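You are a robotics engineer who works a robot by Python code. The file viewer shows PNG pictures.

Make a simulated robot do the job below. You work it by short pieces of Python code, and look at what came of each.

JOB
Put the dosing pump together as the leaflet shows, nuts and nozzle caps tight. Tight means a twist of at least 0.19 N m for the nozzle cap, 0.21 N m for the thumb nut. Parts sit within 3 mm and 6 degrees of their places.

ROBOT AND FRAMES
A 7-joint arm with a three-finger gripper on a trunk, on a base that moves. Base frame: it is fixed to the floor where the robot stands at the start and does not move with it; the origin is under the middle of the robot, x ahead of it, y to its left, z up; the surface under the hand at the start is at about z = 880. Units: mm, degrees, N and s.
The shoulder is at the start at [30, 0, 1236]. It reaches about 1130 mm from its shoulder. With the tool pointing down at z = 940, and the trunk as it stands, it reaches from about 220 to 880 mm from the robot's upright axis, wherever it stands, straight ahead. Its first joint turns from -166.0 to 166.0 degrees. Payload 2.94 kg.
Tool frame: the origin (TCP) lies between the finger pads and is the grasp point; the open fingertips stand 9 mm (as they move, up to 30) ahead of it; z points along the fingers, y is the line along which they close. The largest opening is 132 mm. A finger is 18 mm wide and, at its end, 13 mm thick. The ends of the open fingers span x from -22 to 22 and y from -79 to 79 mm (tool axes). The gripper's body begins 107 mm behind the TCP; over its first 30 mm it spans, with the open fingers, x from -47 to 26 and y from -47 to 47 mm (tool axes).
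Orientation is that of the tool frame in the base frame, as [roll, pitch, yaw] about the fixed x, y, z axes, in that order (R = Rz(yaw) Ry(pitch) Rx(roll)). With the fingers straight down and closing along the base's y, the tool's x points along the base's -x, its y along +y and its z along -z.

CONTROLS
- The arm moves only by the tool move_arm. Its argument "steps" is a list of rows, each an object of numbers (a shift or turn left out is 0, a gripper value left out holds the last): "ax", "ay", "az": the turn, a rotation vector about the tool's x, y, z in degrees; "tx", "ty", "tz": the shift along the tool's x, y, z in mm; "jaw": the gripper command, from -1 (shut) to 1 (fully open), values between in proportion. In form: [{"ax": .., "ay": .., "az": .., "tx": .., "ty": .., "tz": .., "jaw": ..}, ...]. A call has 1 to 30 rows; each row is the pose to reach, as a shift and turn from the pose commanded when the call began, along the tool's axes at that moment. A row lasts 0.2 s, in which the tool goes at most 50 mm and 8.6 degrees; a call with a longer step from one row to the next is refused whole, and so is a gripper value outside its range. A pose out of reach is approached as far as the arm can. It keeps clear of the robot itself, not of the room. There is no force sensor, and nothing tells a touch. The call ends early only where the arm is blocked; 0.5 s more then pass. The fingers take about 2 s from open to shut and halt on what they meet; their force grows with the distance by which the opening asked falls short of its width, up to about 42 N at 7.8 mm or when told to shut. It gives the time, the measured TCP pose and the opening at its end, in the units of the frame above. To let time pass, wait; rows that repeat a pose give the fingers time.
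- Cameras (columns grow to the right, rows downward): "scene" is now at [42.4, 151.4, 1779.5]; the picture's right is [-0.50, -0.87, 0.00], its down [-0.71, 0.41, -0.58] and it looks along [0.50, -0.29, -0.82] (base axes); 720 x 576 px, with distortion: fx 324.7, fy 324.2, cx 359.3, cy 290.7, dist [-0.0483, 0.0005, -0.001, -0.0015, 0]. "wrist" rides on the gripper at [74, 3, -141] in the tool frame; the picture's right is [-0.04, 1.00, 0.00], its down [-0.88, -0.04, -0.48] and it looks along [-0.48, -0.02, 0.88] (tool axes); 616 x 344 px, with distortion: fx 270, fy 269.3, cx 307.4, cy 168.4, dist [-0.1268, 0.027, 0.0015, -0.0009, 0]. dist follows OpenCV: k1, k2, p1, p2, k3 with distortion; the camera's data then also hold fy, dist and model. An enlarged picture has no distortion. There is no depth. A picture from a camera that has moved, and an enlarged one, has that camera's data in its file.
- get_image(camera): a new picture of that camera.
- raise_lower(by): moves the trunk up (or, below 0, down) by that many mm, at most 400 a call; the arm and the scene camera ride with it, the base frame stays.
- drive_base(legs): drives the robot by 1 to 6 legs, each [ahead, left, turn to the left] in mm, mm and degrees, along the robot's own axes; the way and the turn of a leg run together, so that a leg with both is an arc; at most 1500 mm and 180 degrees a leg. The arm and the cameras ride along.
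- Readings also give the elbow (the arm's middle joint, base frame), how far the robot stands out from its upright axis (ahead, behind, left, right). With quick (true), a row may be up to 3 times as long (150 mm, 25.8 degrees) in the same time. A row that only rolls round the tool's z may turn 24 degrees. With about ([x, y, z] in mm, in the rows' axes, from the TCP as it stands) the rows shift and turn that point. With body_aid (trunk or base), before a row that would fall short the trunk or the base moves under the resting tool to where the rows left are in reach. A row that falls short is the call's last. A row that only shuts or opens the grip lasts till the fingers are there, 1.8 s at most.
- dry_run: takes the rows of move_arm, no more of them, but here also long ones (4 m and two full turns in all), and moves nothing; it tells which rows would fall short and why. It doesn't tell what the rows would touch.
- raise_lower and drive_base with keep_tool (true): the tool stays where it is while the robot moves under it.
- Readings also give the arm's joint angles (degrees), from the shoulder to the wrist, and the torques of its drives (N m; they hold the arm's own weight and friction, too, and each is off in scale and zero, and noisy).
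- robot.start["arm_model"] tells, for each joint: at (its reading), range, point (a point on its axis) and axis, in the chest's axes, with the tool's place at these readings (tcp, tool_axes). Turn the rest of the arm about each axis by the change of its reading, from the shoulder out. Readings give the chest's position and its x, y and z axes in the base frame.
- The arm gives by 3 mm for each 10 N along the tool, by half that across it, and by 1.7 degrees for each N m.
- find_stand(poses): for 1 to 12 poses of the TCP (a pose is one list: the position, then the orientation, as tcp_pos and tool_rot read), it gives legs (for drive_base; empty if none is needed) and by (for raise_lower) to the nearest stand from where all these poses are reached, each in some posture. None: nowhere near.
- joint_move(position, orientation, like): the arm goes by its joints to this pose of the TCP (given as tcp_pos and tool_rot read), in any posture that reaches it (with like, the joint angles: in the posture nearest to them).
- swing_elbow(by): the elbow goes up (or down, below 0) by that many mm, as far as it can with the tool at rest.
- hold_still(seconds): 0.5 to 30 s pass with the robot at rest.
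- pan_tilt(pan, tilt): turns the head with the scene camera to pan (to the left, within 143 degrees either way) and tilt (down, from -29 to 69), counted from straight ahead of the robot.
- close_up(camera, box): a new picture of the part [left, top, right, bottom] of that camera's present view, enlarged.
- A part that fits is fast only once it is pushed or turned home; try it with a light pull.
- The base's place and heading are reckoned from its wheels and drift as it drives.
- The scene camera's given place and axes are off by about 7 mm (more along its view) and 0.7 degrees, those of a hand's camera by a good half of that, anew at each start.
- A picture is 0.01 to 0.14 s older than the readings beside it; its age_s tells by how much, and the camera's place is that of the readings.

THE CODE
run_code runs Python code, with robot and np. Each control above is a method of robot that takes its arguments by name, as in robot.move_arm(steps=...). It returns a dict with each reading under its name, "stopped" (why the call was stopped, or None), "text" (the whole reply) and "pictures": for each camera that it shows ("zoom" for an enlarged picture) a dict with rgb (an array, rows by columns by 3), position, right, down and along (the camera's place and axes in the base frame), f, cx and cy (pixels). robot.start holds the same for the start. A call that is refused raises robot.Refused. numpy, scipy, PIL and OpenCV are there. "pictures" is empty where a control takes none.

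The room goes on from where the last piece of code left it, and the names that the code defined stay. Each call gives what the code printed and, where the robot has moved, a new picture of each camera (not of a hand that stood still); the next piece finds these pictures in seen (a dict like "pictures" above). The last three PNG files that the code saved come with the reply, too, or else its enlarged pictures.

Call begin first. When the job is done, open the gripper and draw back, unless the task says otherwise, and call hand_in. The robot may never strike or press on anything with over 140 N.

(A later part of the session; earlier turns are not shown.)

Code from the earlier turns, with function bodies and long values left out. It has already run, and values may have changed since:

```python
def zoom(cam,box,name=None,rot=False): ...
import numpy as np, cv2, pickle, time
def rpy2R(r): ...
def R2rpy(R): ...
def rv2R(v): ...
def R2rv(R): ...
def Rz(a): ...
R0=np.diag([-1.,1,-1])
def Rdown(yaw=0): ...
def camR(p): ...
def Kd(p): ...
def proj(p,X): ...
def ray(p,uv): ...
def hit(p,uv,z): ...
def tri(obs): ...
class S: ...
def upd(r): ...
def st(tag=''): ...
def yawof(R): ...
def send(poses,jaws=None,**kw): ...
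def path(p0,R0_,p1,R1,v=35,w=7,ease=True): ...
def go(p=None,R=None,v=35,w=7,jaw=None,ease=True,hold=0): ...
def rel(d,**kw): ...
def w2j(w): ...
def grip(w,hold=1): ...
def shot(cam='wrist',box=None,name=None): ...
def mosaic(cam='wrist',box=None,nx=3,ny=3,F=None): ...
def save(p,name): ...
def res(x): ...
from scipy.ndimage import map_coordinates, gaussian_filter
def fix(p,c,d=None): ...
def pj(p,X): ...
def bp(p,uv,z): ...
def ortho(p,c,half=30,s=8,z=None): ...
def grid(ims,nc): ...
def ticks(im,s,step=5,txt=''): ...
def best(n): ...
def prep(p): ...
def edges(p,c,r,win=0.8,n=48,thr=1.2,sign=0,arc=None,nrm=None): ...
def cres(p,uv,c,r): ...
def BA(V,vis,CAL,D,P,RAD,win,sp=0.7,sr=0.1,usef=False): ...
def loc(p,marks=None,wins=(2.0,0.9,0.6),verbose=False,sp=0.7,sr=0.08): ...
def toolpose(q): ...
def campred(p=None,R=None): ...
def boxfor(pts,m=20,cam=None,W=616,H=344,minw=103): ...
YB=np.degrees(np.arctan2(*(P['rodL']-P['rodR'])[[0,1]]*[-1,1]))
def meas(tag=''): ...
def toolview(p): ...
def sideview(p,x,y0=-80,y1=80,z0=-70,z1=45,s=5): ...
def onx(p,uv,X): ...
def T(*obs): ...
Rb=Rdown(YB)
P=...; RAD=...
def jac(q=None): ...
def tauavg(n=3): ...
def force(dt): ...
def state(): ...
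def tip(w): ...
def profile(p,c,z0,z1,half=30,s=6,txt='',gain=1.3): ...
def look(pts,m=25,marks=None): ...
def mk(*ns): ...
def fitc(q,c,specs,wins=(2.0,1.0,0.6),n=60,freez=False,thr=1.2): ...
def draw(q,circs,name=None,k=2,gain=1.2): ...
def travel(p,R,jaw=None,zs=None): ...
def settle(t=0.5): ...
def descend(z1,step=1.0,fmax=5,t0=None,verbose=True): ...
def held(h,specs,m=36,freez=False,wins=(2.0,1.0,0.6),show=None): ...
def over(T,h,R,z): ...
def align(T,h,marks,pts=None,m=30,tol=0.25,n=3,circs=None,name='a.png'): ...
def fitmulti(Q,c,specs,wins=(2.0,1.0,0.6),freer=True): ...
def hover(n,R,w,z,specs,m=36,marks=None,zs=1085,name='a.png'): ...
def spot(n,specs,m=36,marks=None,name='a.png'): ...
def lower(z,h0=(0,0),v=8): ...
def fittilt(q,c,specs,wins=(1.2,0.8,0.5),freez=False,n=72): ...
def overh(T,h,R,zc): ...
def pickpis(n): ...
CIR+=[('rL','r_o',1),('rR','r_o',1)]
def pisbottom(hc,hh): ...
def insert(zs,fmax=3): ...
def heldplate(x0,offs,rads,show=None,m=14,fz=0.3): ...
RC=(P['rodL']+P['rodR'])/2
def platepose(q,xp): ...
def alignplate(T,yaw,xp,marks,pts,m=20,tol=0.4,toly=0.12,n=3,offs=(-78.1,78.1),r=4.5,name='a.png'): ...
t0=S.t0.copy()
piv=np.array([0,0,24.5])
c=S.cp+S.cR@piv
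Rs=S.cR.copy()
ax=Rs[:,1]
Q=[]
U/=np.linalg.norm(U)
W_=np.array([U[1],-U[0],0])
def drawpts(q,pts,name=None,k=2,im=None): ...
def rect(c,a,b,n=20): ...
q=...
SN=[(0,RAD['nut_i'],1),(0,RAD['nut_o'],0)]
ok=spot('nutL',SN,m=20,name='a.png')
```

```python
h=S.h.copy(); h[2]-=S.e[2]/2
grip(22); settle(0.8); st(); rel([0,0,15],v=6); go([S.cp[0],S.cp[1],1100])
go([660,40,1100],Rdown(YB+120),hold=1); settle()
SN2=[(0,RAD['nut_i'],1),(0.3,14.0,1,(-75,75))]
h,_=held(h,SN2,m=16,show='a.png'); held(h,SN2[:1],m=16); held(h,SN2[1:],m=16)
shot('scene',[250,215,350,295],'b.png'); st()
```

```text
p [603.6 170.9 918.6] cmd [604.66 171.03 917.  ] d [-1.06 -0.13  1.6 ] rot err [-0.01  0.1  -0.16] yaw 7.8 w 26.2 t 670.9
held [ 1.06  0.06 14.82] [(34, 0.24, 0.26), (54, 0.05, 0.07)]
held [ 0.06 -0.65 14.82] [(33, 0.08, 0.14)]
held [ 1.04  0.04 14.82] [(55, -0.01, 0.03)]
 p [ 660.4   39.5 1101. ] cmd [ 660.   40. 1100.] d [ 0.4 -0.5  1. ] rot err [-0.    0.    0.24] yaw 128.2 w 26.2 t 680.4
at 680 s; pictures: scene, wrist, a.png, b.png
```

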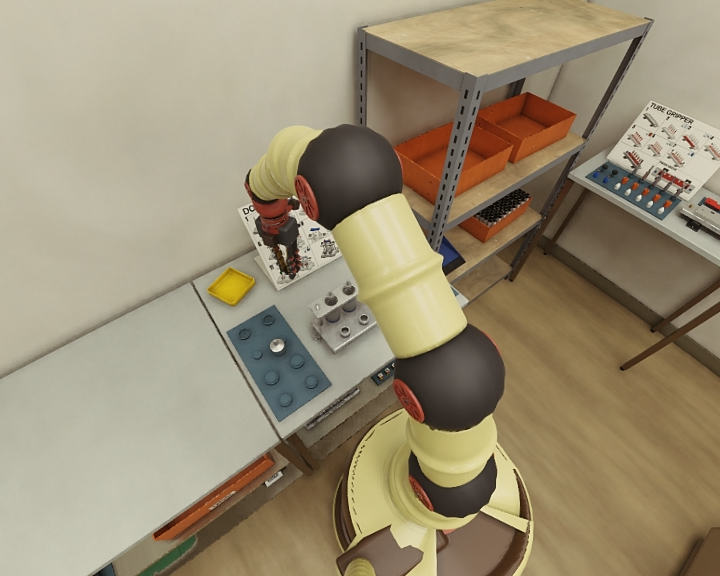

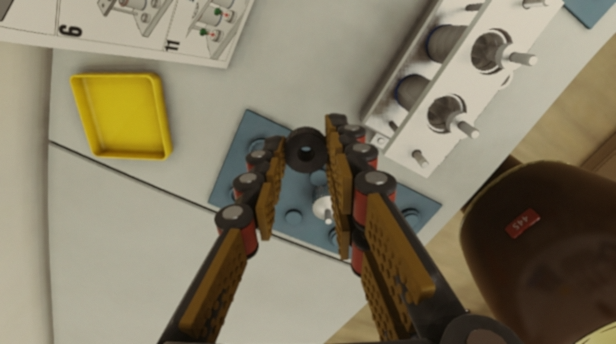

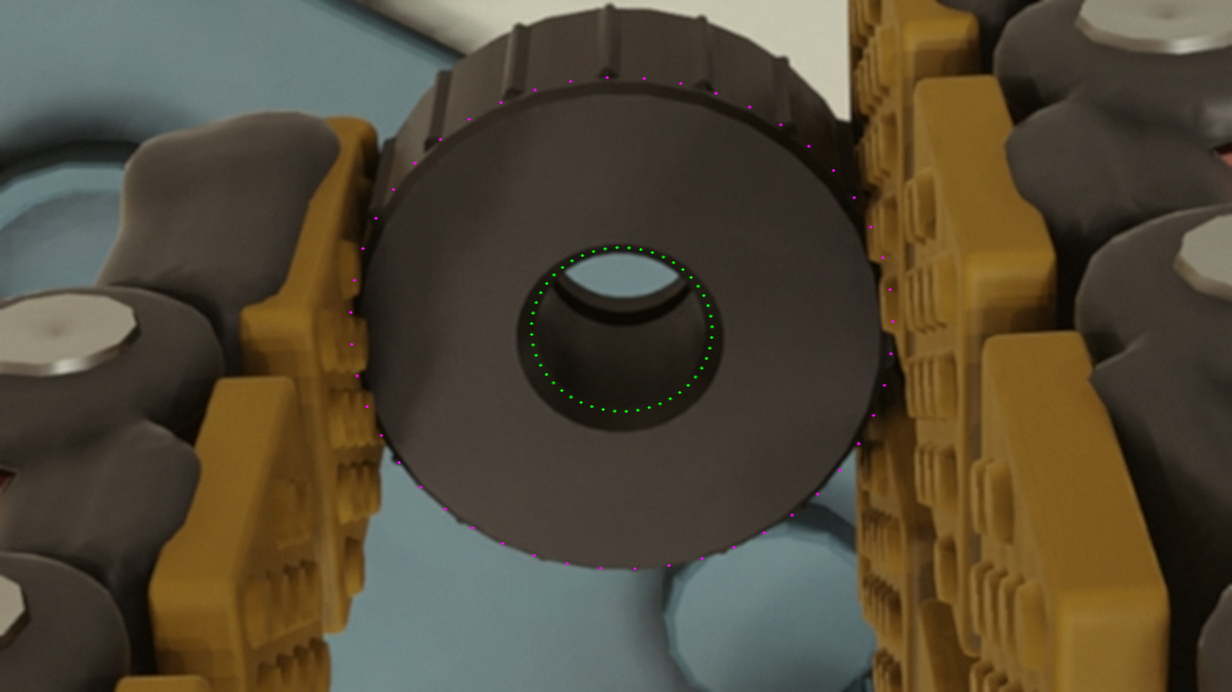

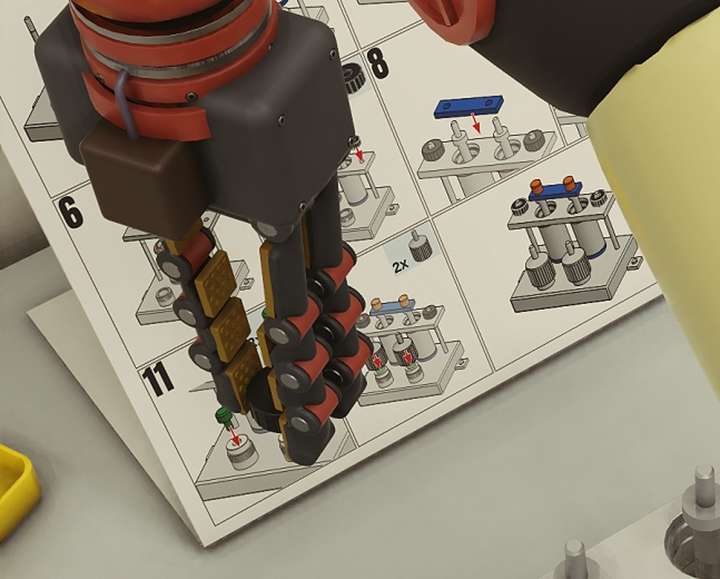

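```python
SN3=[(0,5.37,1)]
q=S.hq; c,info=fitc(q,R0@np.array([0.6,0,14.3]),SN3,wins=(0.5,0.35,0.3),thr=0.3); print(R0@c,info)
h=R0@c
for L in (14,15,16,17): print(L,pj(q,[c+[4.55,0,-L]])*2, pj(q,[c+[-14,0,-L+4]])*2)
draw(q,[(c,5.37),(c,13.4),(c-[0,0,16],4.55),(c-[0,0,12],14)],'b.png')
RN=Rdown(YB+120)
travel(overh(P['rodL'],h,RN,1024.5+17+5),RN,zs=1100)
P['cL']=np.array([558.69,-35.8,1031.5]); P['cR']=np.array([566.94,-98.4,1031.5]); RAD['col']=10.1; CIR+=[('cL','col',0),('cR','col',0)]
q=align(P['rodL'],h,mk('portL','portR'),[P['rodL'],P['portL'],P['portR']],18,circs=[(0,5.37),(0,13.4)],tol=0.45)
```

```text
[ 0.83 -0.04 14.3 ] [(60, -0.02, 0.02)]
14 [[625.97 322.35]] [[607.46  31.79]]
15 [[626.13 314.9 ]] [[607.72  25.31]]
16 [[626.28 307.52]] [[607.98  18.9 ]]
17 [[626.42 300.21]] [[608.23  12.56]]
part at [ 551.56    8.98 1047.58] err [0.24 0.81] true-cmd [-0.23 -0.75  1.08] tilt [-0.23  0.04  0.22] marks 4
part at [ 551.36    9.82 1046.68] err [ 0.44 -0.03] true-cmd [-0.65 -0.71  0.18] tilt [-0.28  0.12  0.3 ] marks 4
{'portL:port_i': (35, 0.13), 'portL:port_o': (38, 0.15), 'portR:port_i': (36, 0.09), 'portR:port_o': (37, 0.05)}
at 685 s; pictures: scene, wrist, b.png, a.png
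```

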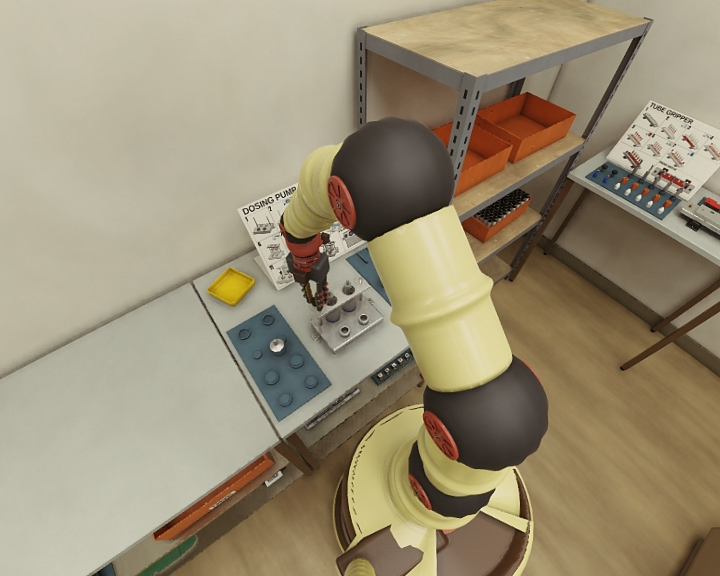

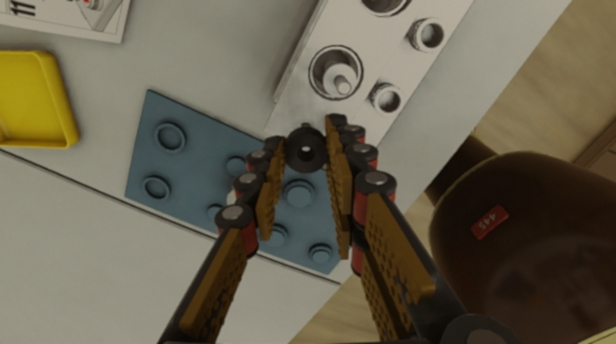

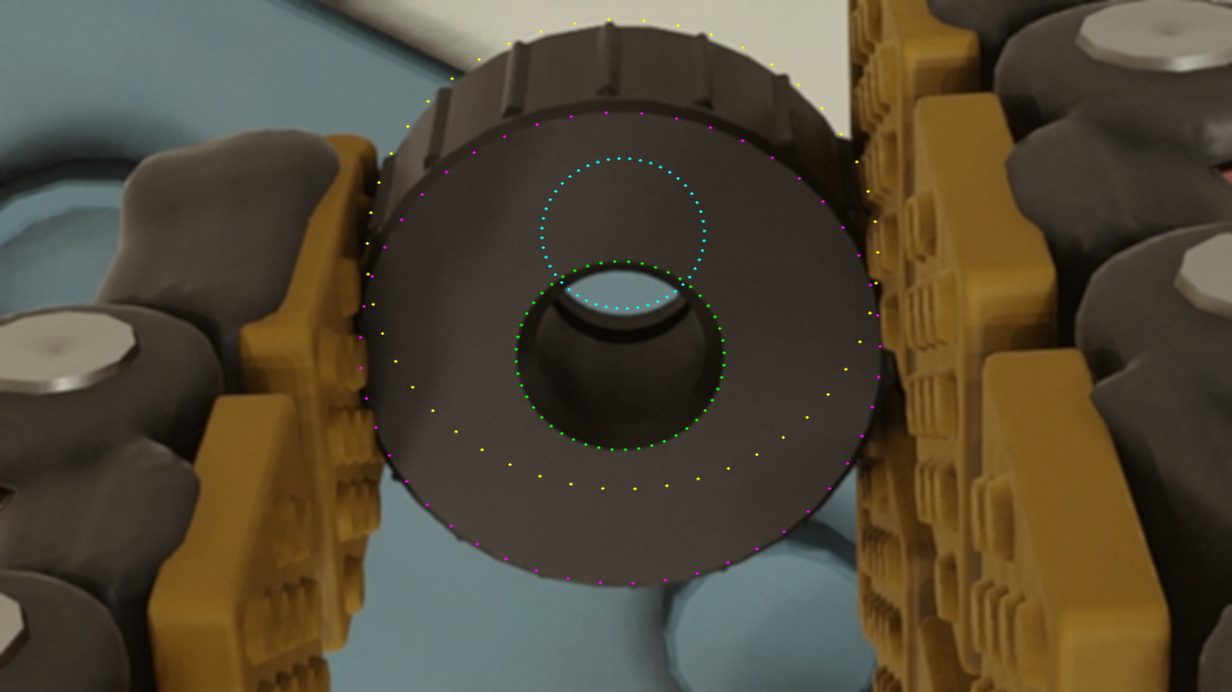

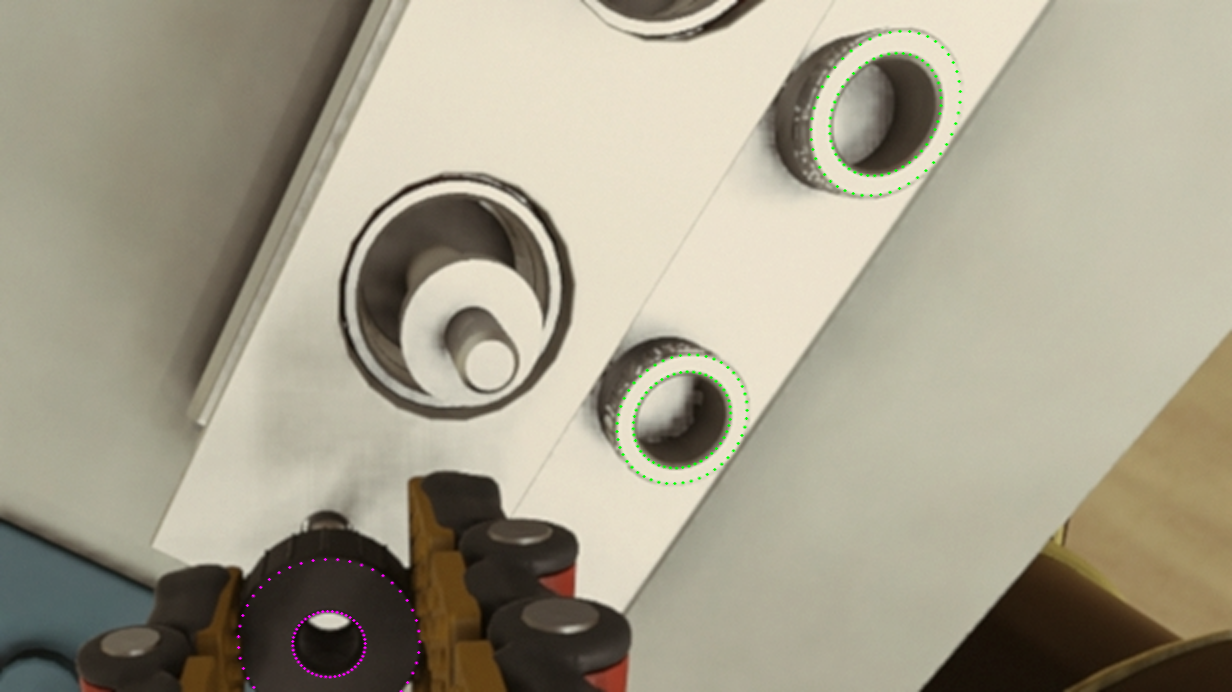

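```python
rel([0.2,0,0])
f=insert([(1031,1.0)],fmax=4)
def nutlook(T,h,name='a.png',marks=None):
    q=look([T,P['portL'],P['portR']],18,marks or mk('portL','portR')); tp,tR=toolpose(q); print('true',tp,'part',tp+tR@h,'rot',R2rv(tR@S.cR.T),q['nmark']); 
    if name: draw(q,[],name)
    return q
nutlook(P['rodL'],h); st(); held(h,SN3,m=16,wins=(0.8,0.5,0.3),show='b.png');
```

```text
[(1059.8, -0.1, 0.1, -0.1), (1058.8, -0.1, 0.2, 0.1), (1057.8, 0.1, 0.3, -0.6), (1056.8, 0.1, 0.1, -0.8), (1055.8, 0.1, 0.1, -0.5), (1054.8, -0.2, 0.0, -0.3), (1053.8, -0.5, -0.9, 1.6), (1052.8, -0.4, -1.0, 0.9), (1051.8, -0.7, -2.1, 3.3), (1050.8, -0.9, -2.1, 2.9), (1049.8, -0.1, -1.5, -0.1), (1048.8, -1.2, -0.7, -0.5), (1047.8, -2.0, -1.2, -0.4), (1046.8, -0.8, -1.4, -0.3), (1045.8, -1.8, -3.0, 0.8), (1044.8, -3.1, -2.9, 0.9), (1043.8, -2.1, -1.7, -0.1), (1042.8, -0.5, -1.0, -0.7), (1041.8, -0.2, -1.4, -1.0), (1040.8, -0.0, -1.2, -0.4), (1039.8, -1.3, -0.9, -0.9), (1038.8, -0.4, -1.4, -0.7), (1037.8, -1.7, -1.7, -0.8), (1036.8, -3.4, -1.1, 0.8), (1035.8, -3.1, -3.6, 3.6), (1034.8, -4.6, -0.6, 6.8)]
true [ 551.59   10.63 1038.52] part [ 552.08    9.92 1024.22] rot [-0.33  0.22  0.22] 4
 p [ 549.9   10.4 1038.1] cmd [ 551.71   11.22 1034.8 ] d [-1.81 -0.82  3.3 ] rot err [-0.47  0.27  0.04] yaw 128.0 w 26.2 t 711.3
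held [ 1.05  0.11 14.3 ] [(60, -0.03, 0.03)]
at 711 s; pictures: scene, wrist, a.png, b.png
```

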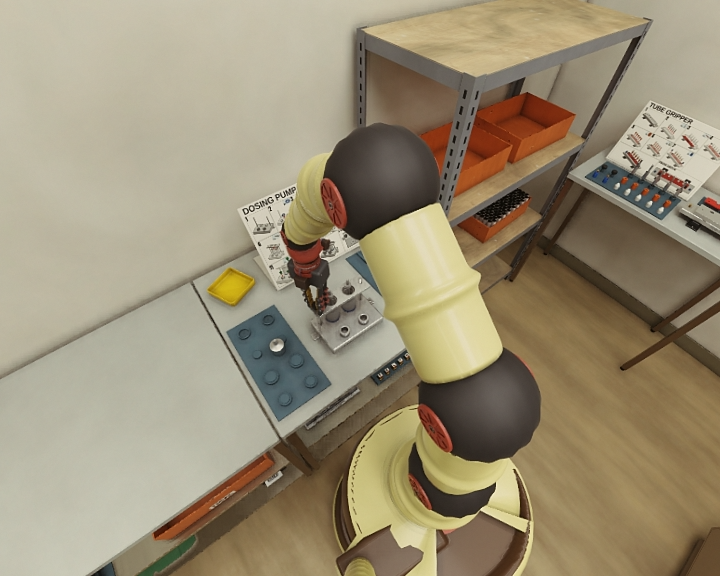

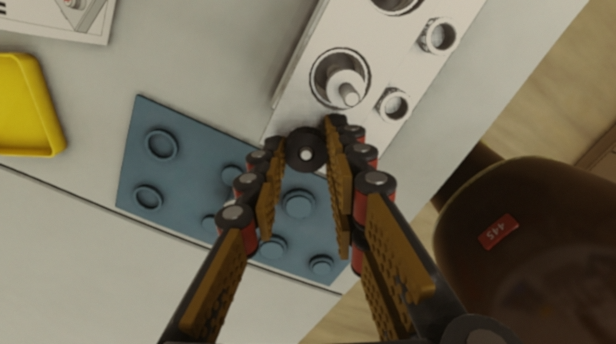

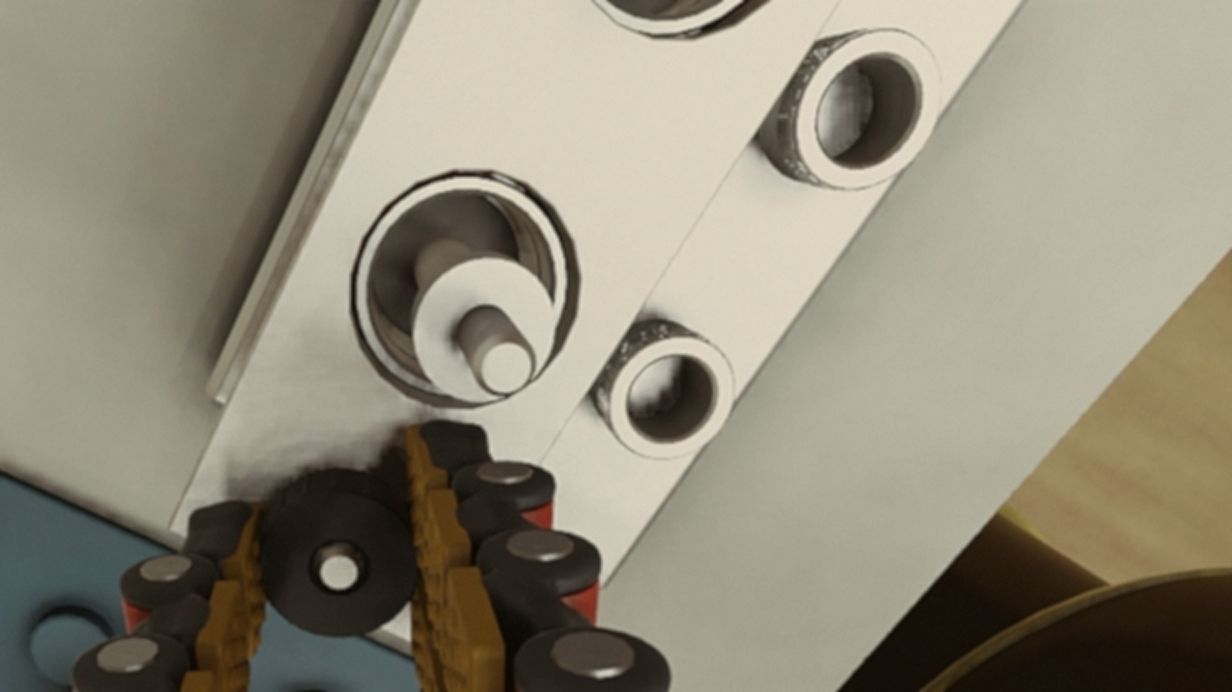

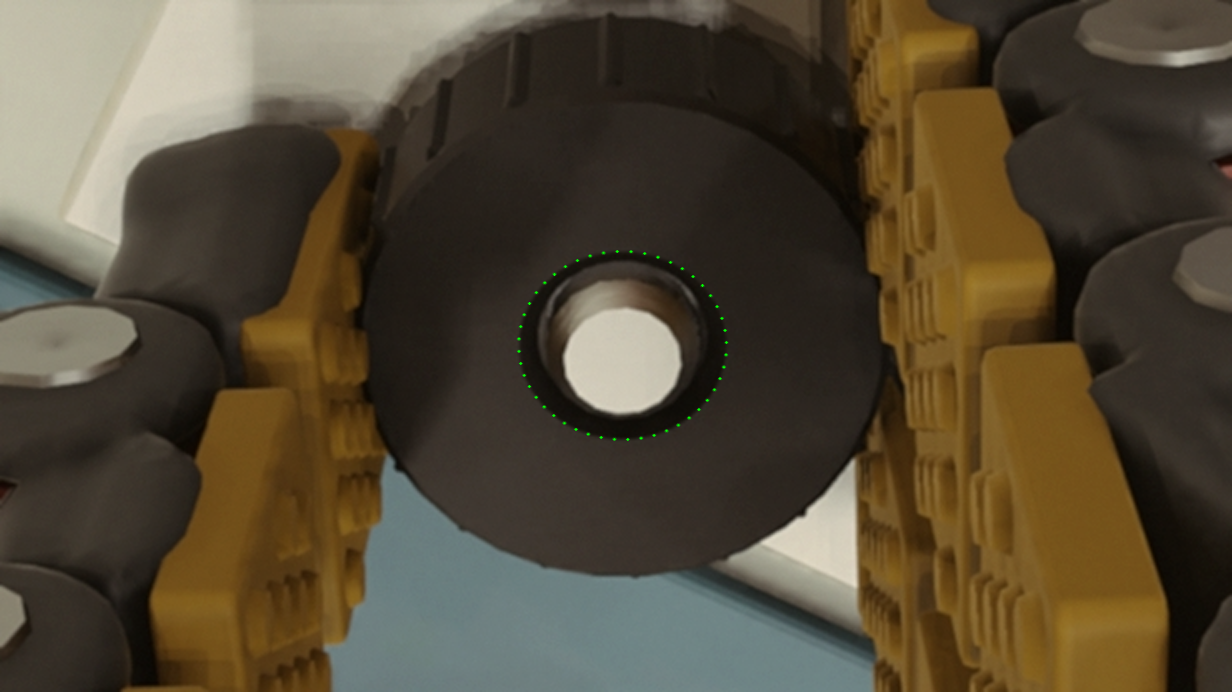

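```python
T0=S.t0.copy()
rel([-0.8,-0.4,0.8]); print(force(tauavg(2)-T0))
def turn(h,dyaw,step=12,pitch=0,tmax=0.45,fl=12,verbose=True):
    ax=S.cp+S.cR@np.array([h[0],h[1],0]); n=int(np.ceil(abs(dyaw)/step)); out=[]
    for k in range(n):
        a=dyaw/n; p0,Rs=S.cp.copy(),S.cR.copy(); m=int(np.ceil(abs(a)/6))
        ps=[(ax+Rz(a*j/m)@(p0-ax)+[0,0,pitch*a*j/m/360],Rz(a*j/m)@Rs) for j in range(1,m+1)]
        send(ps); ta=S.tau[6]; t=tauavg(1); f=force(t-T0); tq=(ta+t[6])/2
        out.append((round(float(yawof(S.cR)),0),round(float(yawof(S.R)-yawof(S.cR)),1),round(float(tq),2),tuple(np.round(f,1).tolist()),S.w))
        if abs(tq)>tmax or np.linalg.norm(f)>fl: break
    if verbose:
        for o in out: print(o)
    return tq,f
turn(h,-82)
nutlook(P['rodL'],h); held(h,SN3,m=16,wins=(0.8,0.5,0.3),show='b.png');
```

```text
[-2.79  1.65  3.25]
(116.0, -0.0, -0.04, (-3.0, 2.4, 3.4), 26.2)
(105.0, 0.3, 0.04, (-1.4, -1.7, 3.0), 26.2)
(93.0, -0.0, -0.03, (-2.6, -3.7, 2.8), 26.2)
(81.0, 0.2, -0.02, (-2.4, -3.6, 3.3), 26.2)
(69.0, -0.1, 0.0, (-1.5, -2.0, 2.7), 26.2)
(58.0, 0.0, 0.04, (-0.9, -4.9, 2.5), 26.2)
(46.0, 0.1, 0.0, (-2.7, -4.1, 3.5), 26.2)
true [ 552.57   10.49 1037.46] part [ 551.98    9.84 1023.16] rot [-0.11  0.17  0.13] 2
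held [ 1.12  0.04 14.3 ] [(50, -0.01, 0.02)]
at 721 s; pictures: scene, wrist, a.png, b.png
```

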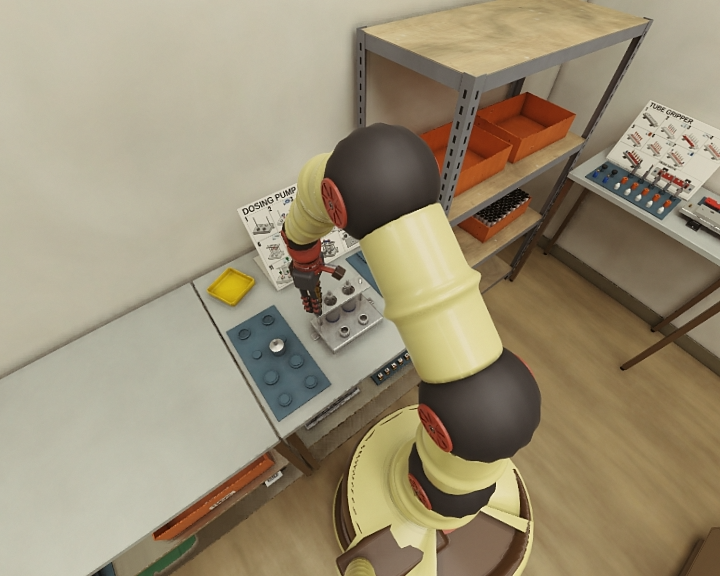

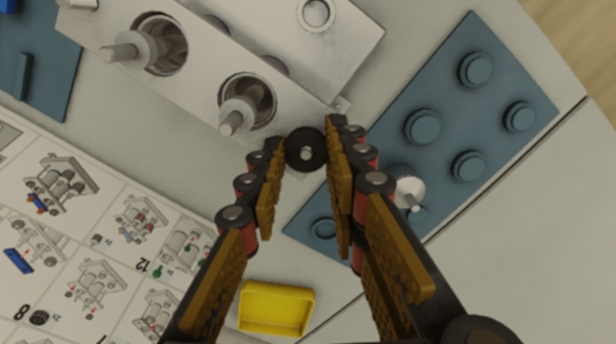

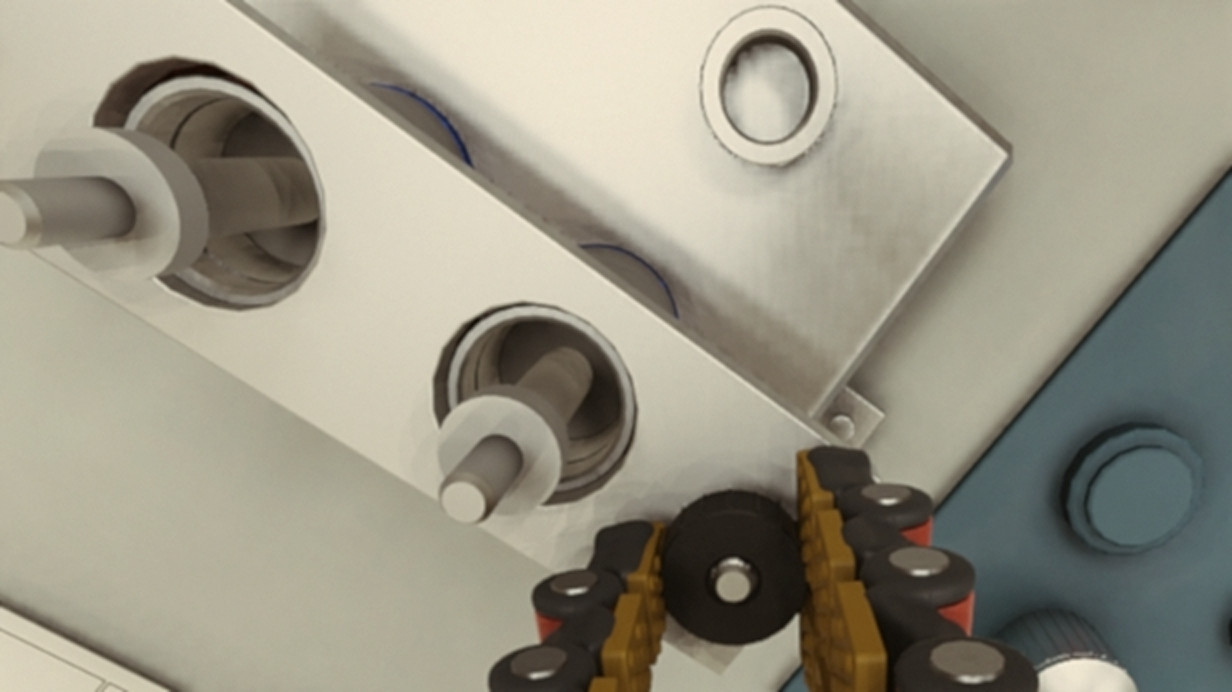

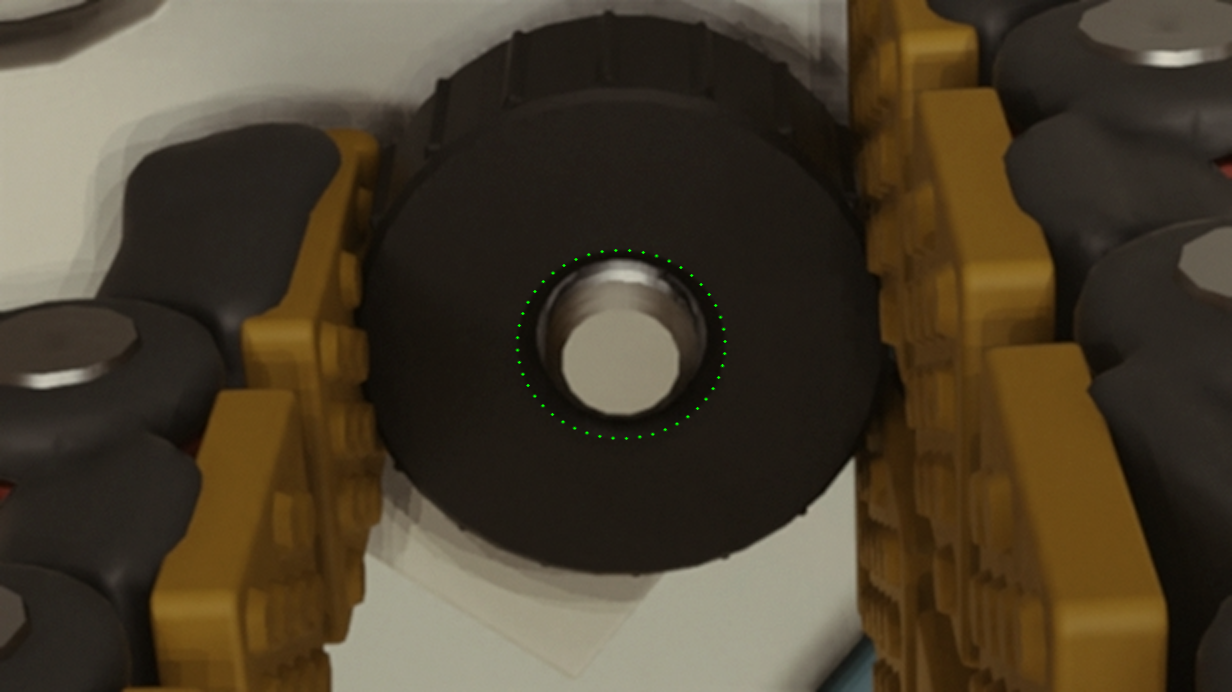

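```python
def nutstate(h,show=None):
    """nut hole and rod top in the tool frame; returns h, protrusion"""
    cam=campred(np.zeros(3),R0); v=shot('wrist',boxfor([R0@h],16,cam)); q=dict(v); q.update({k:cam[k] for k in('position','right','down','along')}); prep(q)
    g=q['rgb'].astype(float).mean(2); u=pj(q,R0@h)[0]
    # rod top: best disc along the axis
    best=None
    c,info=fitc(q,R0@h,[(0,13.35,0,(100,260)),(-0.5,14.0,1,(-70,70))],wins=(2,1,0.5),thr=0.4)
    a=np.linspace(0,2*np.pi,36,endpoint=False); d=np.c_[np.cos(a),np.sin(a),0*a]
    for dz in np.arange(-1,10,0.25):
      for dy in (-0.4,0,0.4):
        cc=c+[0,dy,dz]; i_=pj(q,cc+2.7*d); o_=pj(q,cc+3.5*d)
        s=np.mean(map_coordinates(g,i_.T[::-1],order=1)-map_coordinates(g,o_.T[::-1],order=1))
        if best is None or s>best[0]: best=(s,dz,cc)
    if show: draw(q,[(c,13.35),(c,5.37),(best[2],3.05)],show,gain=1.6)
    return R0@c,best[1],q
def stroke(y0,dy,wopen=35,wgrip=22,press=1.0,tmax=0.45,pitch=0,step=14,verbose=False):
    global h,T0
    # relieve, open
    grip(wopen); settle(0.5)
    h,pr,_=nutstate(h)
    ax=S.cp+S.cR@np.array([h[0],h[1],0])
    a=y0-yawof(S.cR); m=int(np.ceil(abs(a)/8)); Rs=S.cR.copy(); p=np.array([ax[0],ax[1],S.cp[2]+S.pressed])
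    send([(p,Rz(a*j/m)@Rs) for j in range(1,m+1)]); settle()
    h=np.array([0,0,h[2]]); h,pr,q=nutstate(h); T0=tauavg(1)
    if np.hypot(h[0],h[1]-0.1)>0.5:
        rel(S.cR@np.array([h[0],h[1]-0.1,0])); settle(); h,pr,q=nutstate(np.array([0,0,h[2]])); T0=tauavg(1)
    assert np.hypot(h[0],h[1])<2.0,h
    grip(wgrip); settle(0.6); w=S.w
    rel([0,0,-press]); S.pressed=press
    tq,f=turn(h,dy,step=step,tmax=tmax,pitch=pitch,verbose=verbose)
    print('stroke: h',h,'protr',pr,'w',w,'end yaw %.0f'%yawof(S.cR),'tq %.2f'%tq,'F',f,'z %.1f'%S.cp[2]); return tq,f,pr
S.pressed=2.0
print(nutstate(h,'b.png')[:2])
for i in range(2):
    tq,f,pr=stroke(YB+120,-82,verbose=(i==1))
    if abs(tq)>0.2: break
print(nutstate(h,'a.png')[:2]); nutlook(P['rodL'],h,None);
```

```text
(array([ 1.27,  0.04, 14.3 ]), np.float64(2.5))
stroke: h [ 0.31 -0.02 14.3 ] protr 2.25 w 26.2 end yaw 46 tq 0.08 F [-1.6  -0.12  2.06] z 1036.6
(114.0, 0.0, 0.03, (0.2, 1.4, 2.7), 26.4)
(101.0, 0.1, 0.03, (-0.5, 2.3, 1.1), 26.4)
(87.0, 0.1, 0.01, (-0.3, 2.1, 1.5), 26.4)
(73.0, 0.0, -0.03, (2.3, 1.0, 0.7), 26.4)
(60.0, 0.1, 0.04, (4.5, 2.8, -1.9), 26.4)
(46.0, 0.0, 0.02, (2.9, 0.4, -1.0), 26.4)
stroke: h [ 0.5  0.1 14.3] protr 2.75 w 26.4 end yaw 46 tq 0.02 F [ 2.87  0.39 -1.  ] z 1036.6
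(array([ 0.89,  0.64, 14.3 ]), np.float64(3.0))
true [ 552.56    9.42 1038.1 ] part [ 552.2     9.18 1023.8 ] rot [ 0.18 -0.2   0.16] 2
at 752 s; pictures: scene, wrist, b.png, a.png
```

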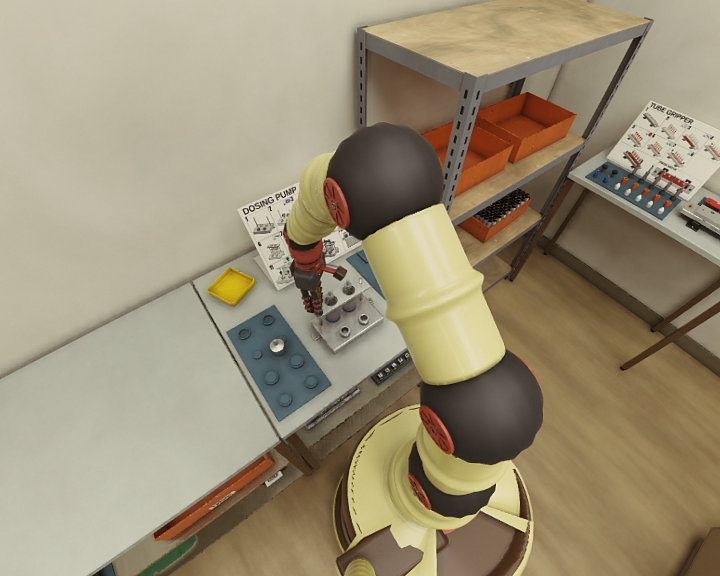

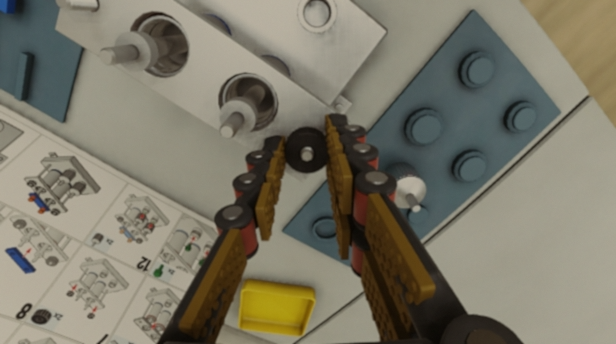

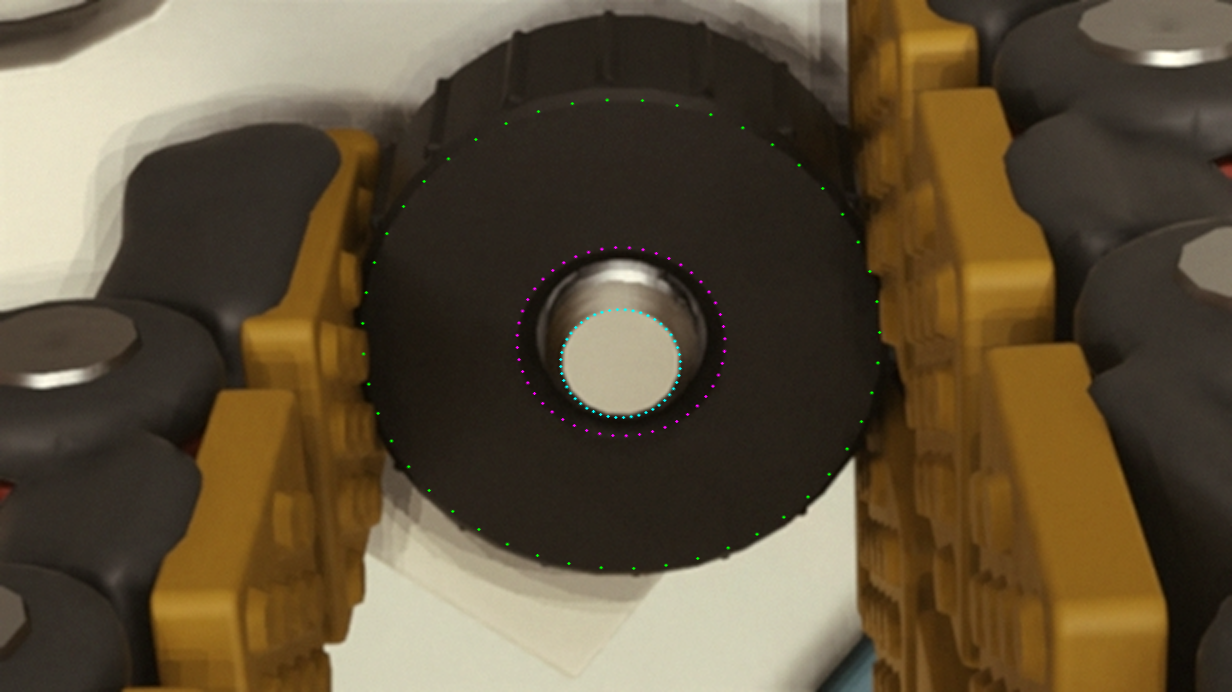

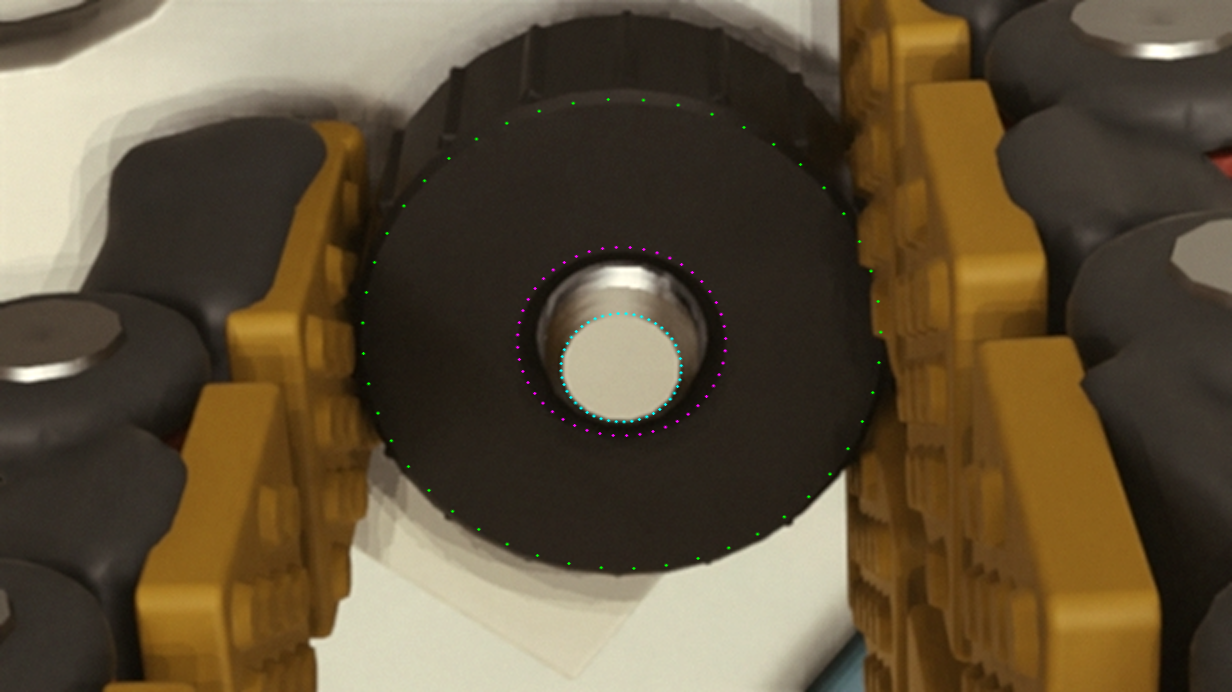

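```python
h=np.array([0.0,0.5,16.2]); S.pressed=0.0
for i in range(4):
    tq,f,pr=stroke(YB+120,-82,press=1.0,pitch=1.25,tmax=0.3,step=12,verbose=False)
    h[2]=S.cp[2]+1.5-(1024.5-pr-0.3)
    if abs(tq)>0.2: break
print(nutstate(h,'a.png')[:2]); nutlook(P['rodL'],h,None); print(tauavg(3)[6])
```

```text
stroke: h [-0.17 -0.07 16.2 ] protr 2.75 w 26.8 end yaw 46 tq -0.01 F [ 6.22 -4.16  0.37] z 1035.3
stroke: h [-0.28  0.31 15.37] protr 3.25 w 26.8 end yaw 46 tq 0.00 F [ 1.77 -4.95  1.54] z 1035.0
stroke: h [ 0.19  0.24 15.58] protr 3.5 w 25.9 end yaw 46 tq -0.02 F [0.31 0.66 3.17] z 1034.7
stroke: h [-1.08  0.12 15.55] protr 3.75 w 27.0 end yaw 46 tq 0.05 F [-2.6   0.15 -1.24] z 1034.5
(array([-0.47, -0.2 , 15.51]), np.float64(4.0))
true [ 551.55    9.69 1035.74] part [ 552.14   10.54 1020.22] rot [-0.04  0.3   0.1 ] 2
0.013333333333333336
at 824 s; pictures: scene, wrist, a.png
```

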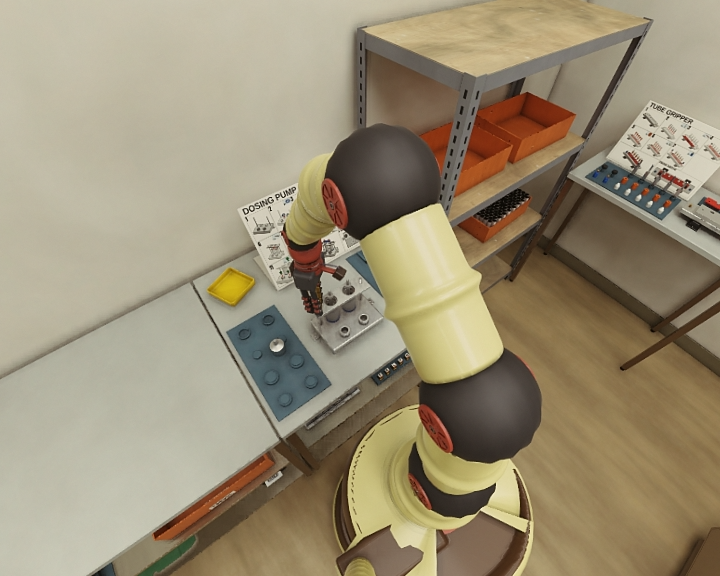

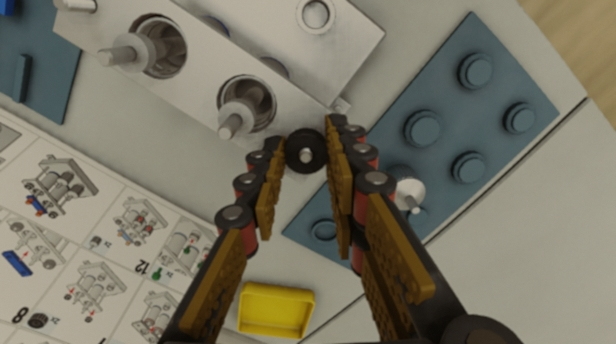

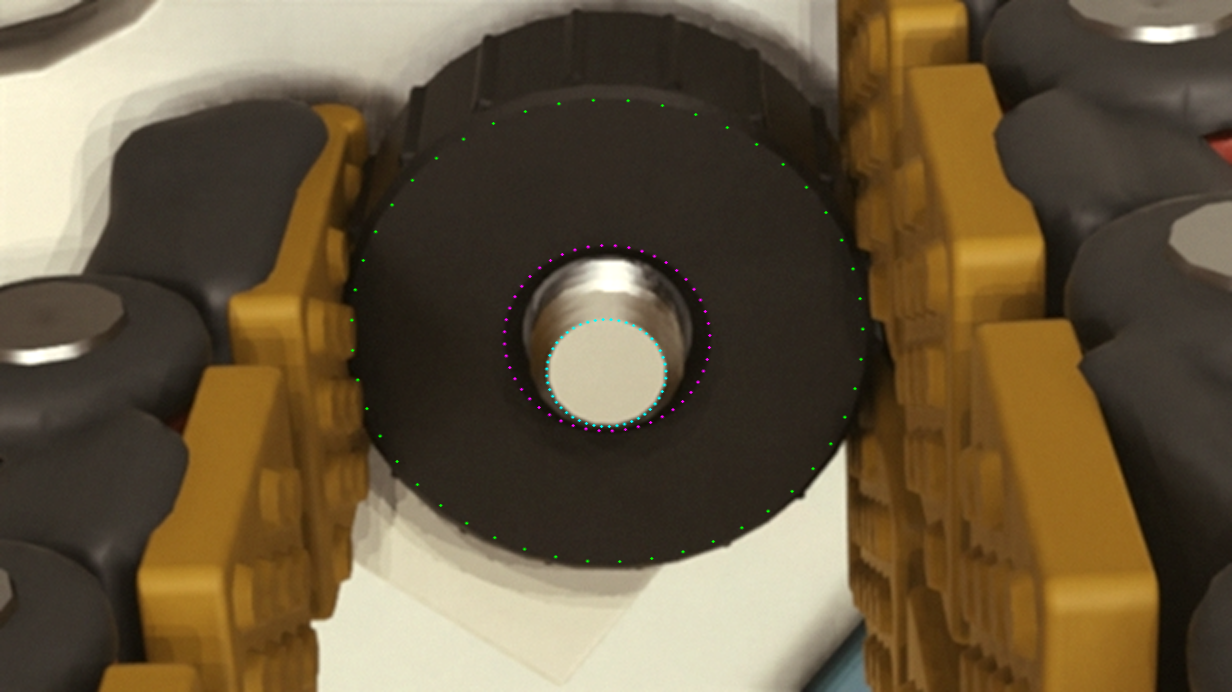

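```python
for i in range(6):
    tq,f,pr=stroke(YB+120,-82,press=1.0,pitch=1.25,tmax=0.3,step=12,verbose=False)
    h[2]=S.cp[2]+1.2-(1024.5-pr-0.3)
    if abs(tq)>0.15: break
print(nutstate(h,'a.png')[:2]); nutlook(P['rodL'],h,None); print(tauavg(3)[6])
```

```text
stroke: h [-0.3  -0.05 15.51] protr 4.0 w 26.2 end yaw 46 tq 0.03 F [3.94 1.8  2.4 ] z 1034.2
stroke: h [ 0.37  0.02 15.18] protr 4.25 w 26.6 end yaw 46 tq -0.03 F [ 2.59 -1.65 -1.3 ] z 1033.9
stroke: h [-0.28  0.12 15.14] protr 4.5 w 26.3 end yaw 46 tq -0.08 F [ 0.29 -3.94  2.64] z 1033.6
stroke: h [ 0.36 -0.32 15.11] protr 4.75 w 26.7 end yaw 58 tq 0.00 F [-9.4  -2.96  6.95] z 1033.4
stroke: h [-0.02 -0.43 15.11] protr 5.25 w 26.4 end yaw 46 tq -0.01 F [-4.54 -2.44  1.96] z 1033.1
stroke: h [ 0.09 -0.26 15.33] protr 5.5 w 26.5 end yaw 46 tq -0.05 F [ 1.56 -1.87 -1.4 ] z 1032.8
(array([ 0.67,  0.3 , 15.29]), np.float64(6.0))
true [ 551.78    9.49 1036.68] part [ 551.89    9.23 1021.39] rot [-0.07  0.06  0.66] 2
-0.02
at 926 s; pictures: scene, wrist, a.png
```

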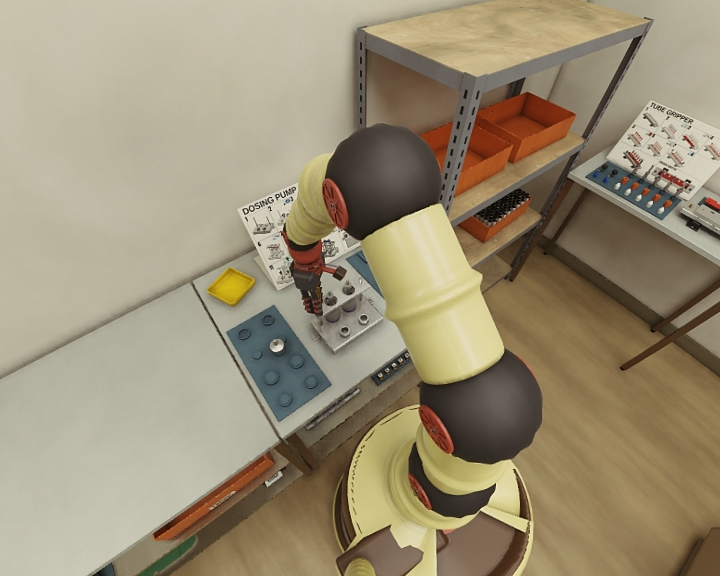

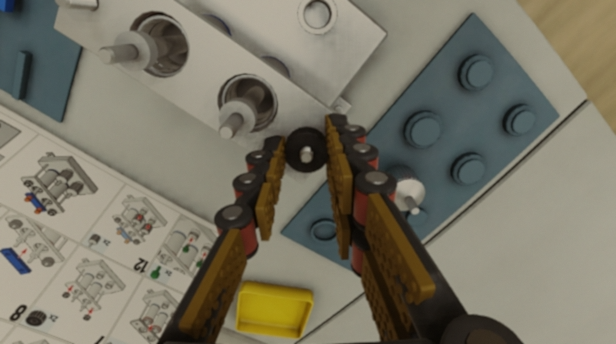

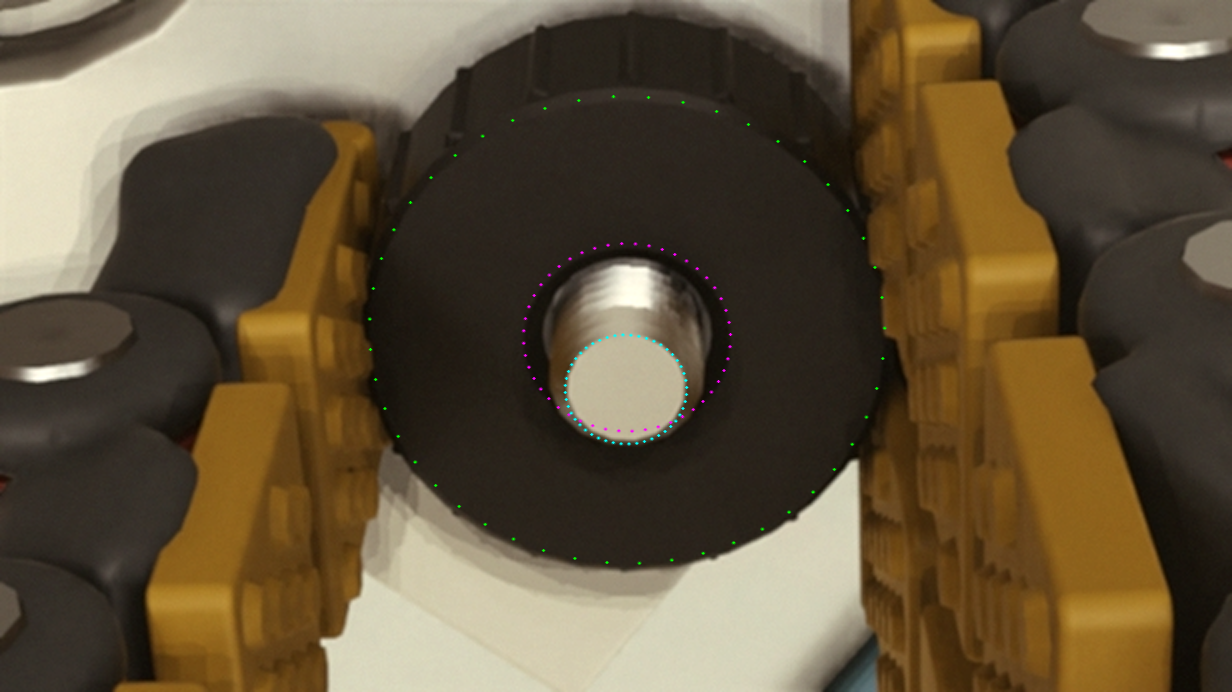

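```python
for i in range(3):
    tq,f,pr=stroke(YB+120,-82,press=0.7,pitch=1.25,tmax=0.3,step=7,verbose=True)
    h[2]=S.cp[2]+1.2-(1024.5-pr-0.3)
    if abs(tq)>0.15: break
print(nutstate(h,'a.png')[:2]); nutlook(P['rodL'],h,None); print(tauavg(3)[6])
```

```text
(121.0, 0.6, 0.03, (2.1, 0.9, 1.0), 26.5)
(114.0, 0.3, -0.01, (2.7, 1.3, 1.6), 26.5)
(107.0, 0.4, 0.06, (0.4, 2.5, 2.0), 26.5)
(101.0, 0.3, 0.01, (2.5, 0.9, 1.3), 26.5)
(94.0, 0.2, 0.04, (5.6, -0.0, -1.4), 26.5)
(87.0, 0.4, 0.06, (4.3, -0.2, 1.1), 26.5)
(80.0, 0.5, 0.06, (2.6, 1.1, 1.5), 26.5)
(73.0, 0.4, 0.0, (2.3, 1.0, 1.8), 26.5)
(66.0, 0.1, -0.04, (3.1, 0.2, -0.5), 26.5)
(60.0, 0.3, -0.04, (3.5, -0.0, -0.8), 26.5)
(53.0, 0.4, 0.02, (3.1, -1.6, -3.3), 26.5)
(46.0, 0.6, -0.02, (2.1, -2.1, -0.7), 26.5)
stroke: h [-0.03 -0.07 15.29] protr 5.75 w 26.9 end yaw 46 tq -0.02 F [ 2.11 -2.08 -0.68] z 1032.8
(121.0, 0.5, 0.04, (3.7, 4.6, -0.0), 26.5)
(114.0, 0.5, -0.01, (1.5, 5.1, 1.2), 26.5)
(107.0, 0.5, 0.07, (1.1, 2.7, -0.7), 26.5)
(101.0, 0.7, 0.06, (0.5, 3.1, -1.2), 26.5)
(94.0, 0.7, 0.02, (0.0, 2.4, -0.7), 26.5)
(87.0, 0.5, 0.03, (0.6, 3.3, -1.1), 26.5)
(80.0, 0.7, 0.02, (0.4, 3.2, -0.7), 26.5)
(73.0, 0.5, -0.03, (2.6, 0.9, -1.9), 26.5)
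(66.0, 0.6, 0.03, (0.8, 2.8, -0.8), 26.5)
(60.0, 0.6, 0.05, (0.1, 2.7, -1.0), 26.5)
(53.0, 0.5, 0.04, (2.1, 1.2, 0.8), 26.5)
(46.0, 0.5, 0.05, (1.0, 2.7, -0.5), 26.5)
stroke: h [-0.32  0.51 15.56] protr 6.0 w 26.5 end yaw 46 tq 0.05 F [ 1.01  2.71 -0.47] z 1032.5
(121.0, 0.5, 0.05, (1.5, -2.2, 1.2), 26.3)
(114.0, 0.3, 0.03, (3.2, 0.9, 0.7), 26.3)
(107.0, 0.4, 0.04, (1.7, -2.1, 1.6), 26.3)
(101.0, 0.7, -0.07, (1.7, -2.4, -1.8), 26.3)
(94.0, 0.6, -0.14, (-0.1, -4.1, -1.0), 26.3)
(87.0, 0.4, -0.06, (-2.2, -1.1, -1.5), 26.3)
(80.0, 0.4, 0.04, (-3.8, -2.8, -1.0), 26.3)
(73.0, 0.7, 0.07, (-3.5, -0.7, 1.3), 26.3)
(66.0, 0.6, 0.05, (0.7, -2.4, -2.8), 26.3)
(60.0, 0.5, 0.06, (1.5, -2.2, -1.3), 26.3)
(53.0, 0.2, -0.01, (-2.8, -3.0, -0.8), 25.9)
(46.0, 0.8, -0.02, (-3.3, -2.5, -0.8), 25.9)
stroke: h [-0.34  0.21 15.52] protr 6.0 w 26.3 end yaw 46 tq -0.02 F [-3.35 -2.51 -0.75] z 1032.2
(array([-0.29,  0.49, 15.24]), np.float64(6.75))
true [ 551.38    8.55 1035.65] part [ 551.36    8.88 1020.41] rot [-0.26  0.4   0.77] 2
0.04666666666666667
at 995 s; pictures: scene, wrist, a.png
```

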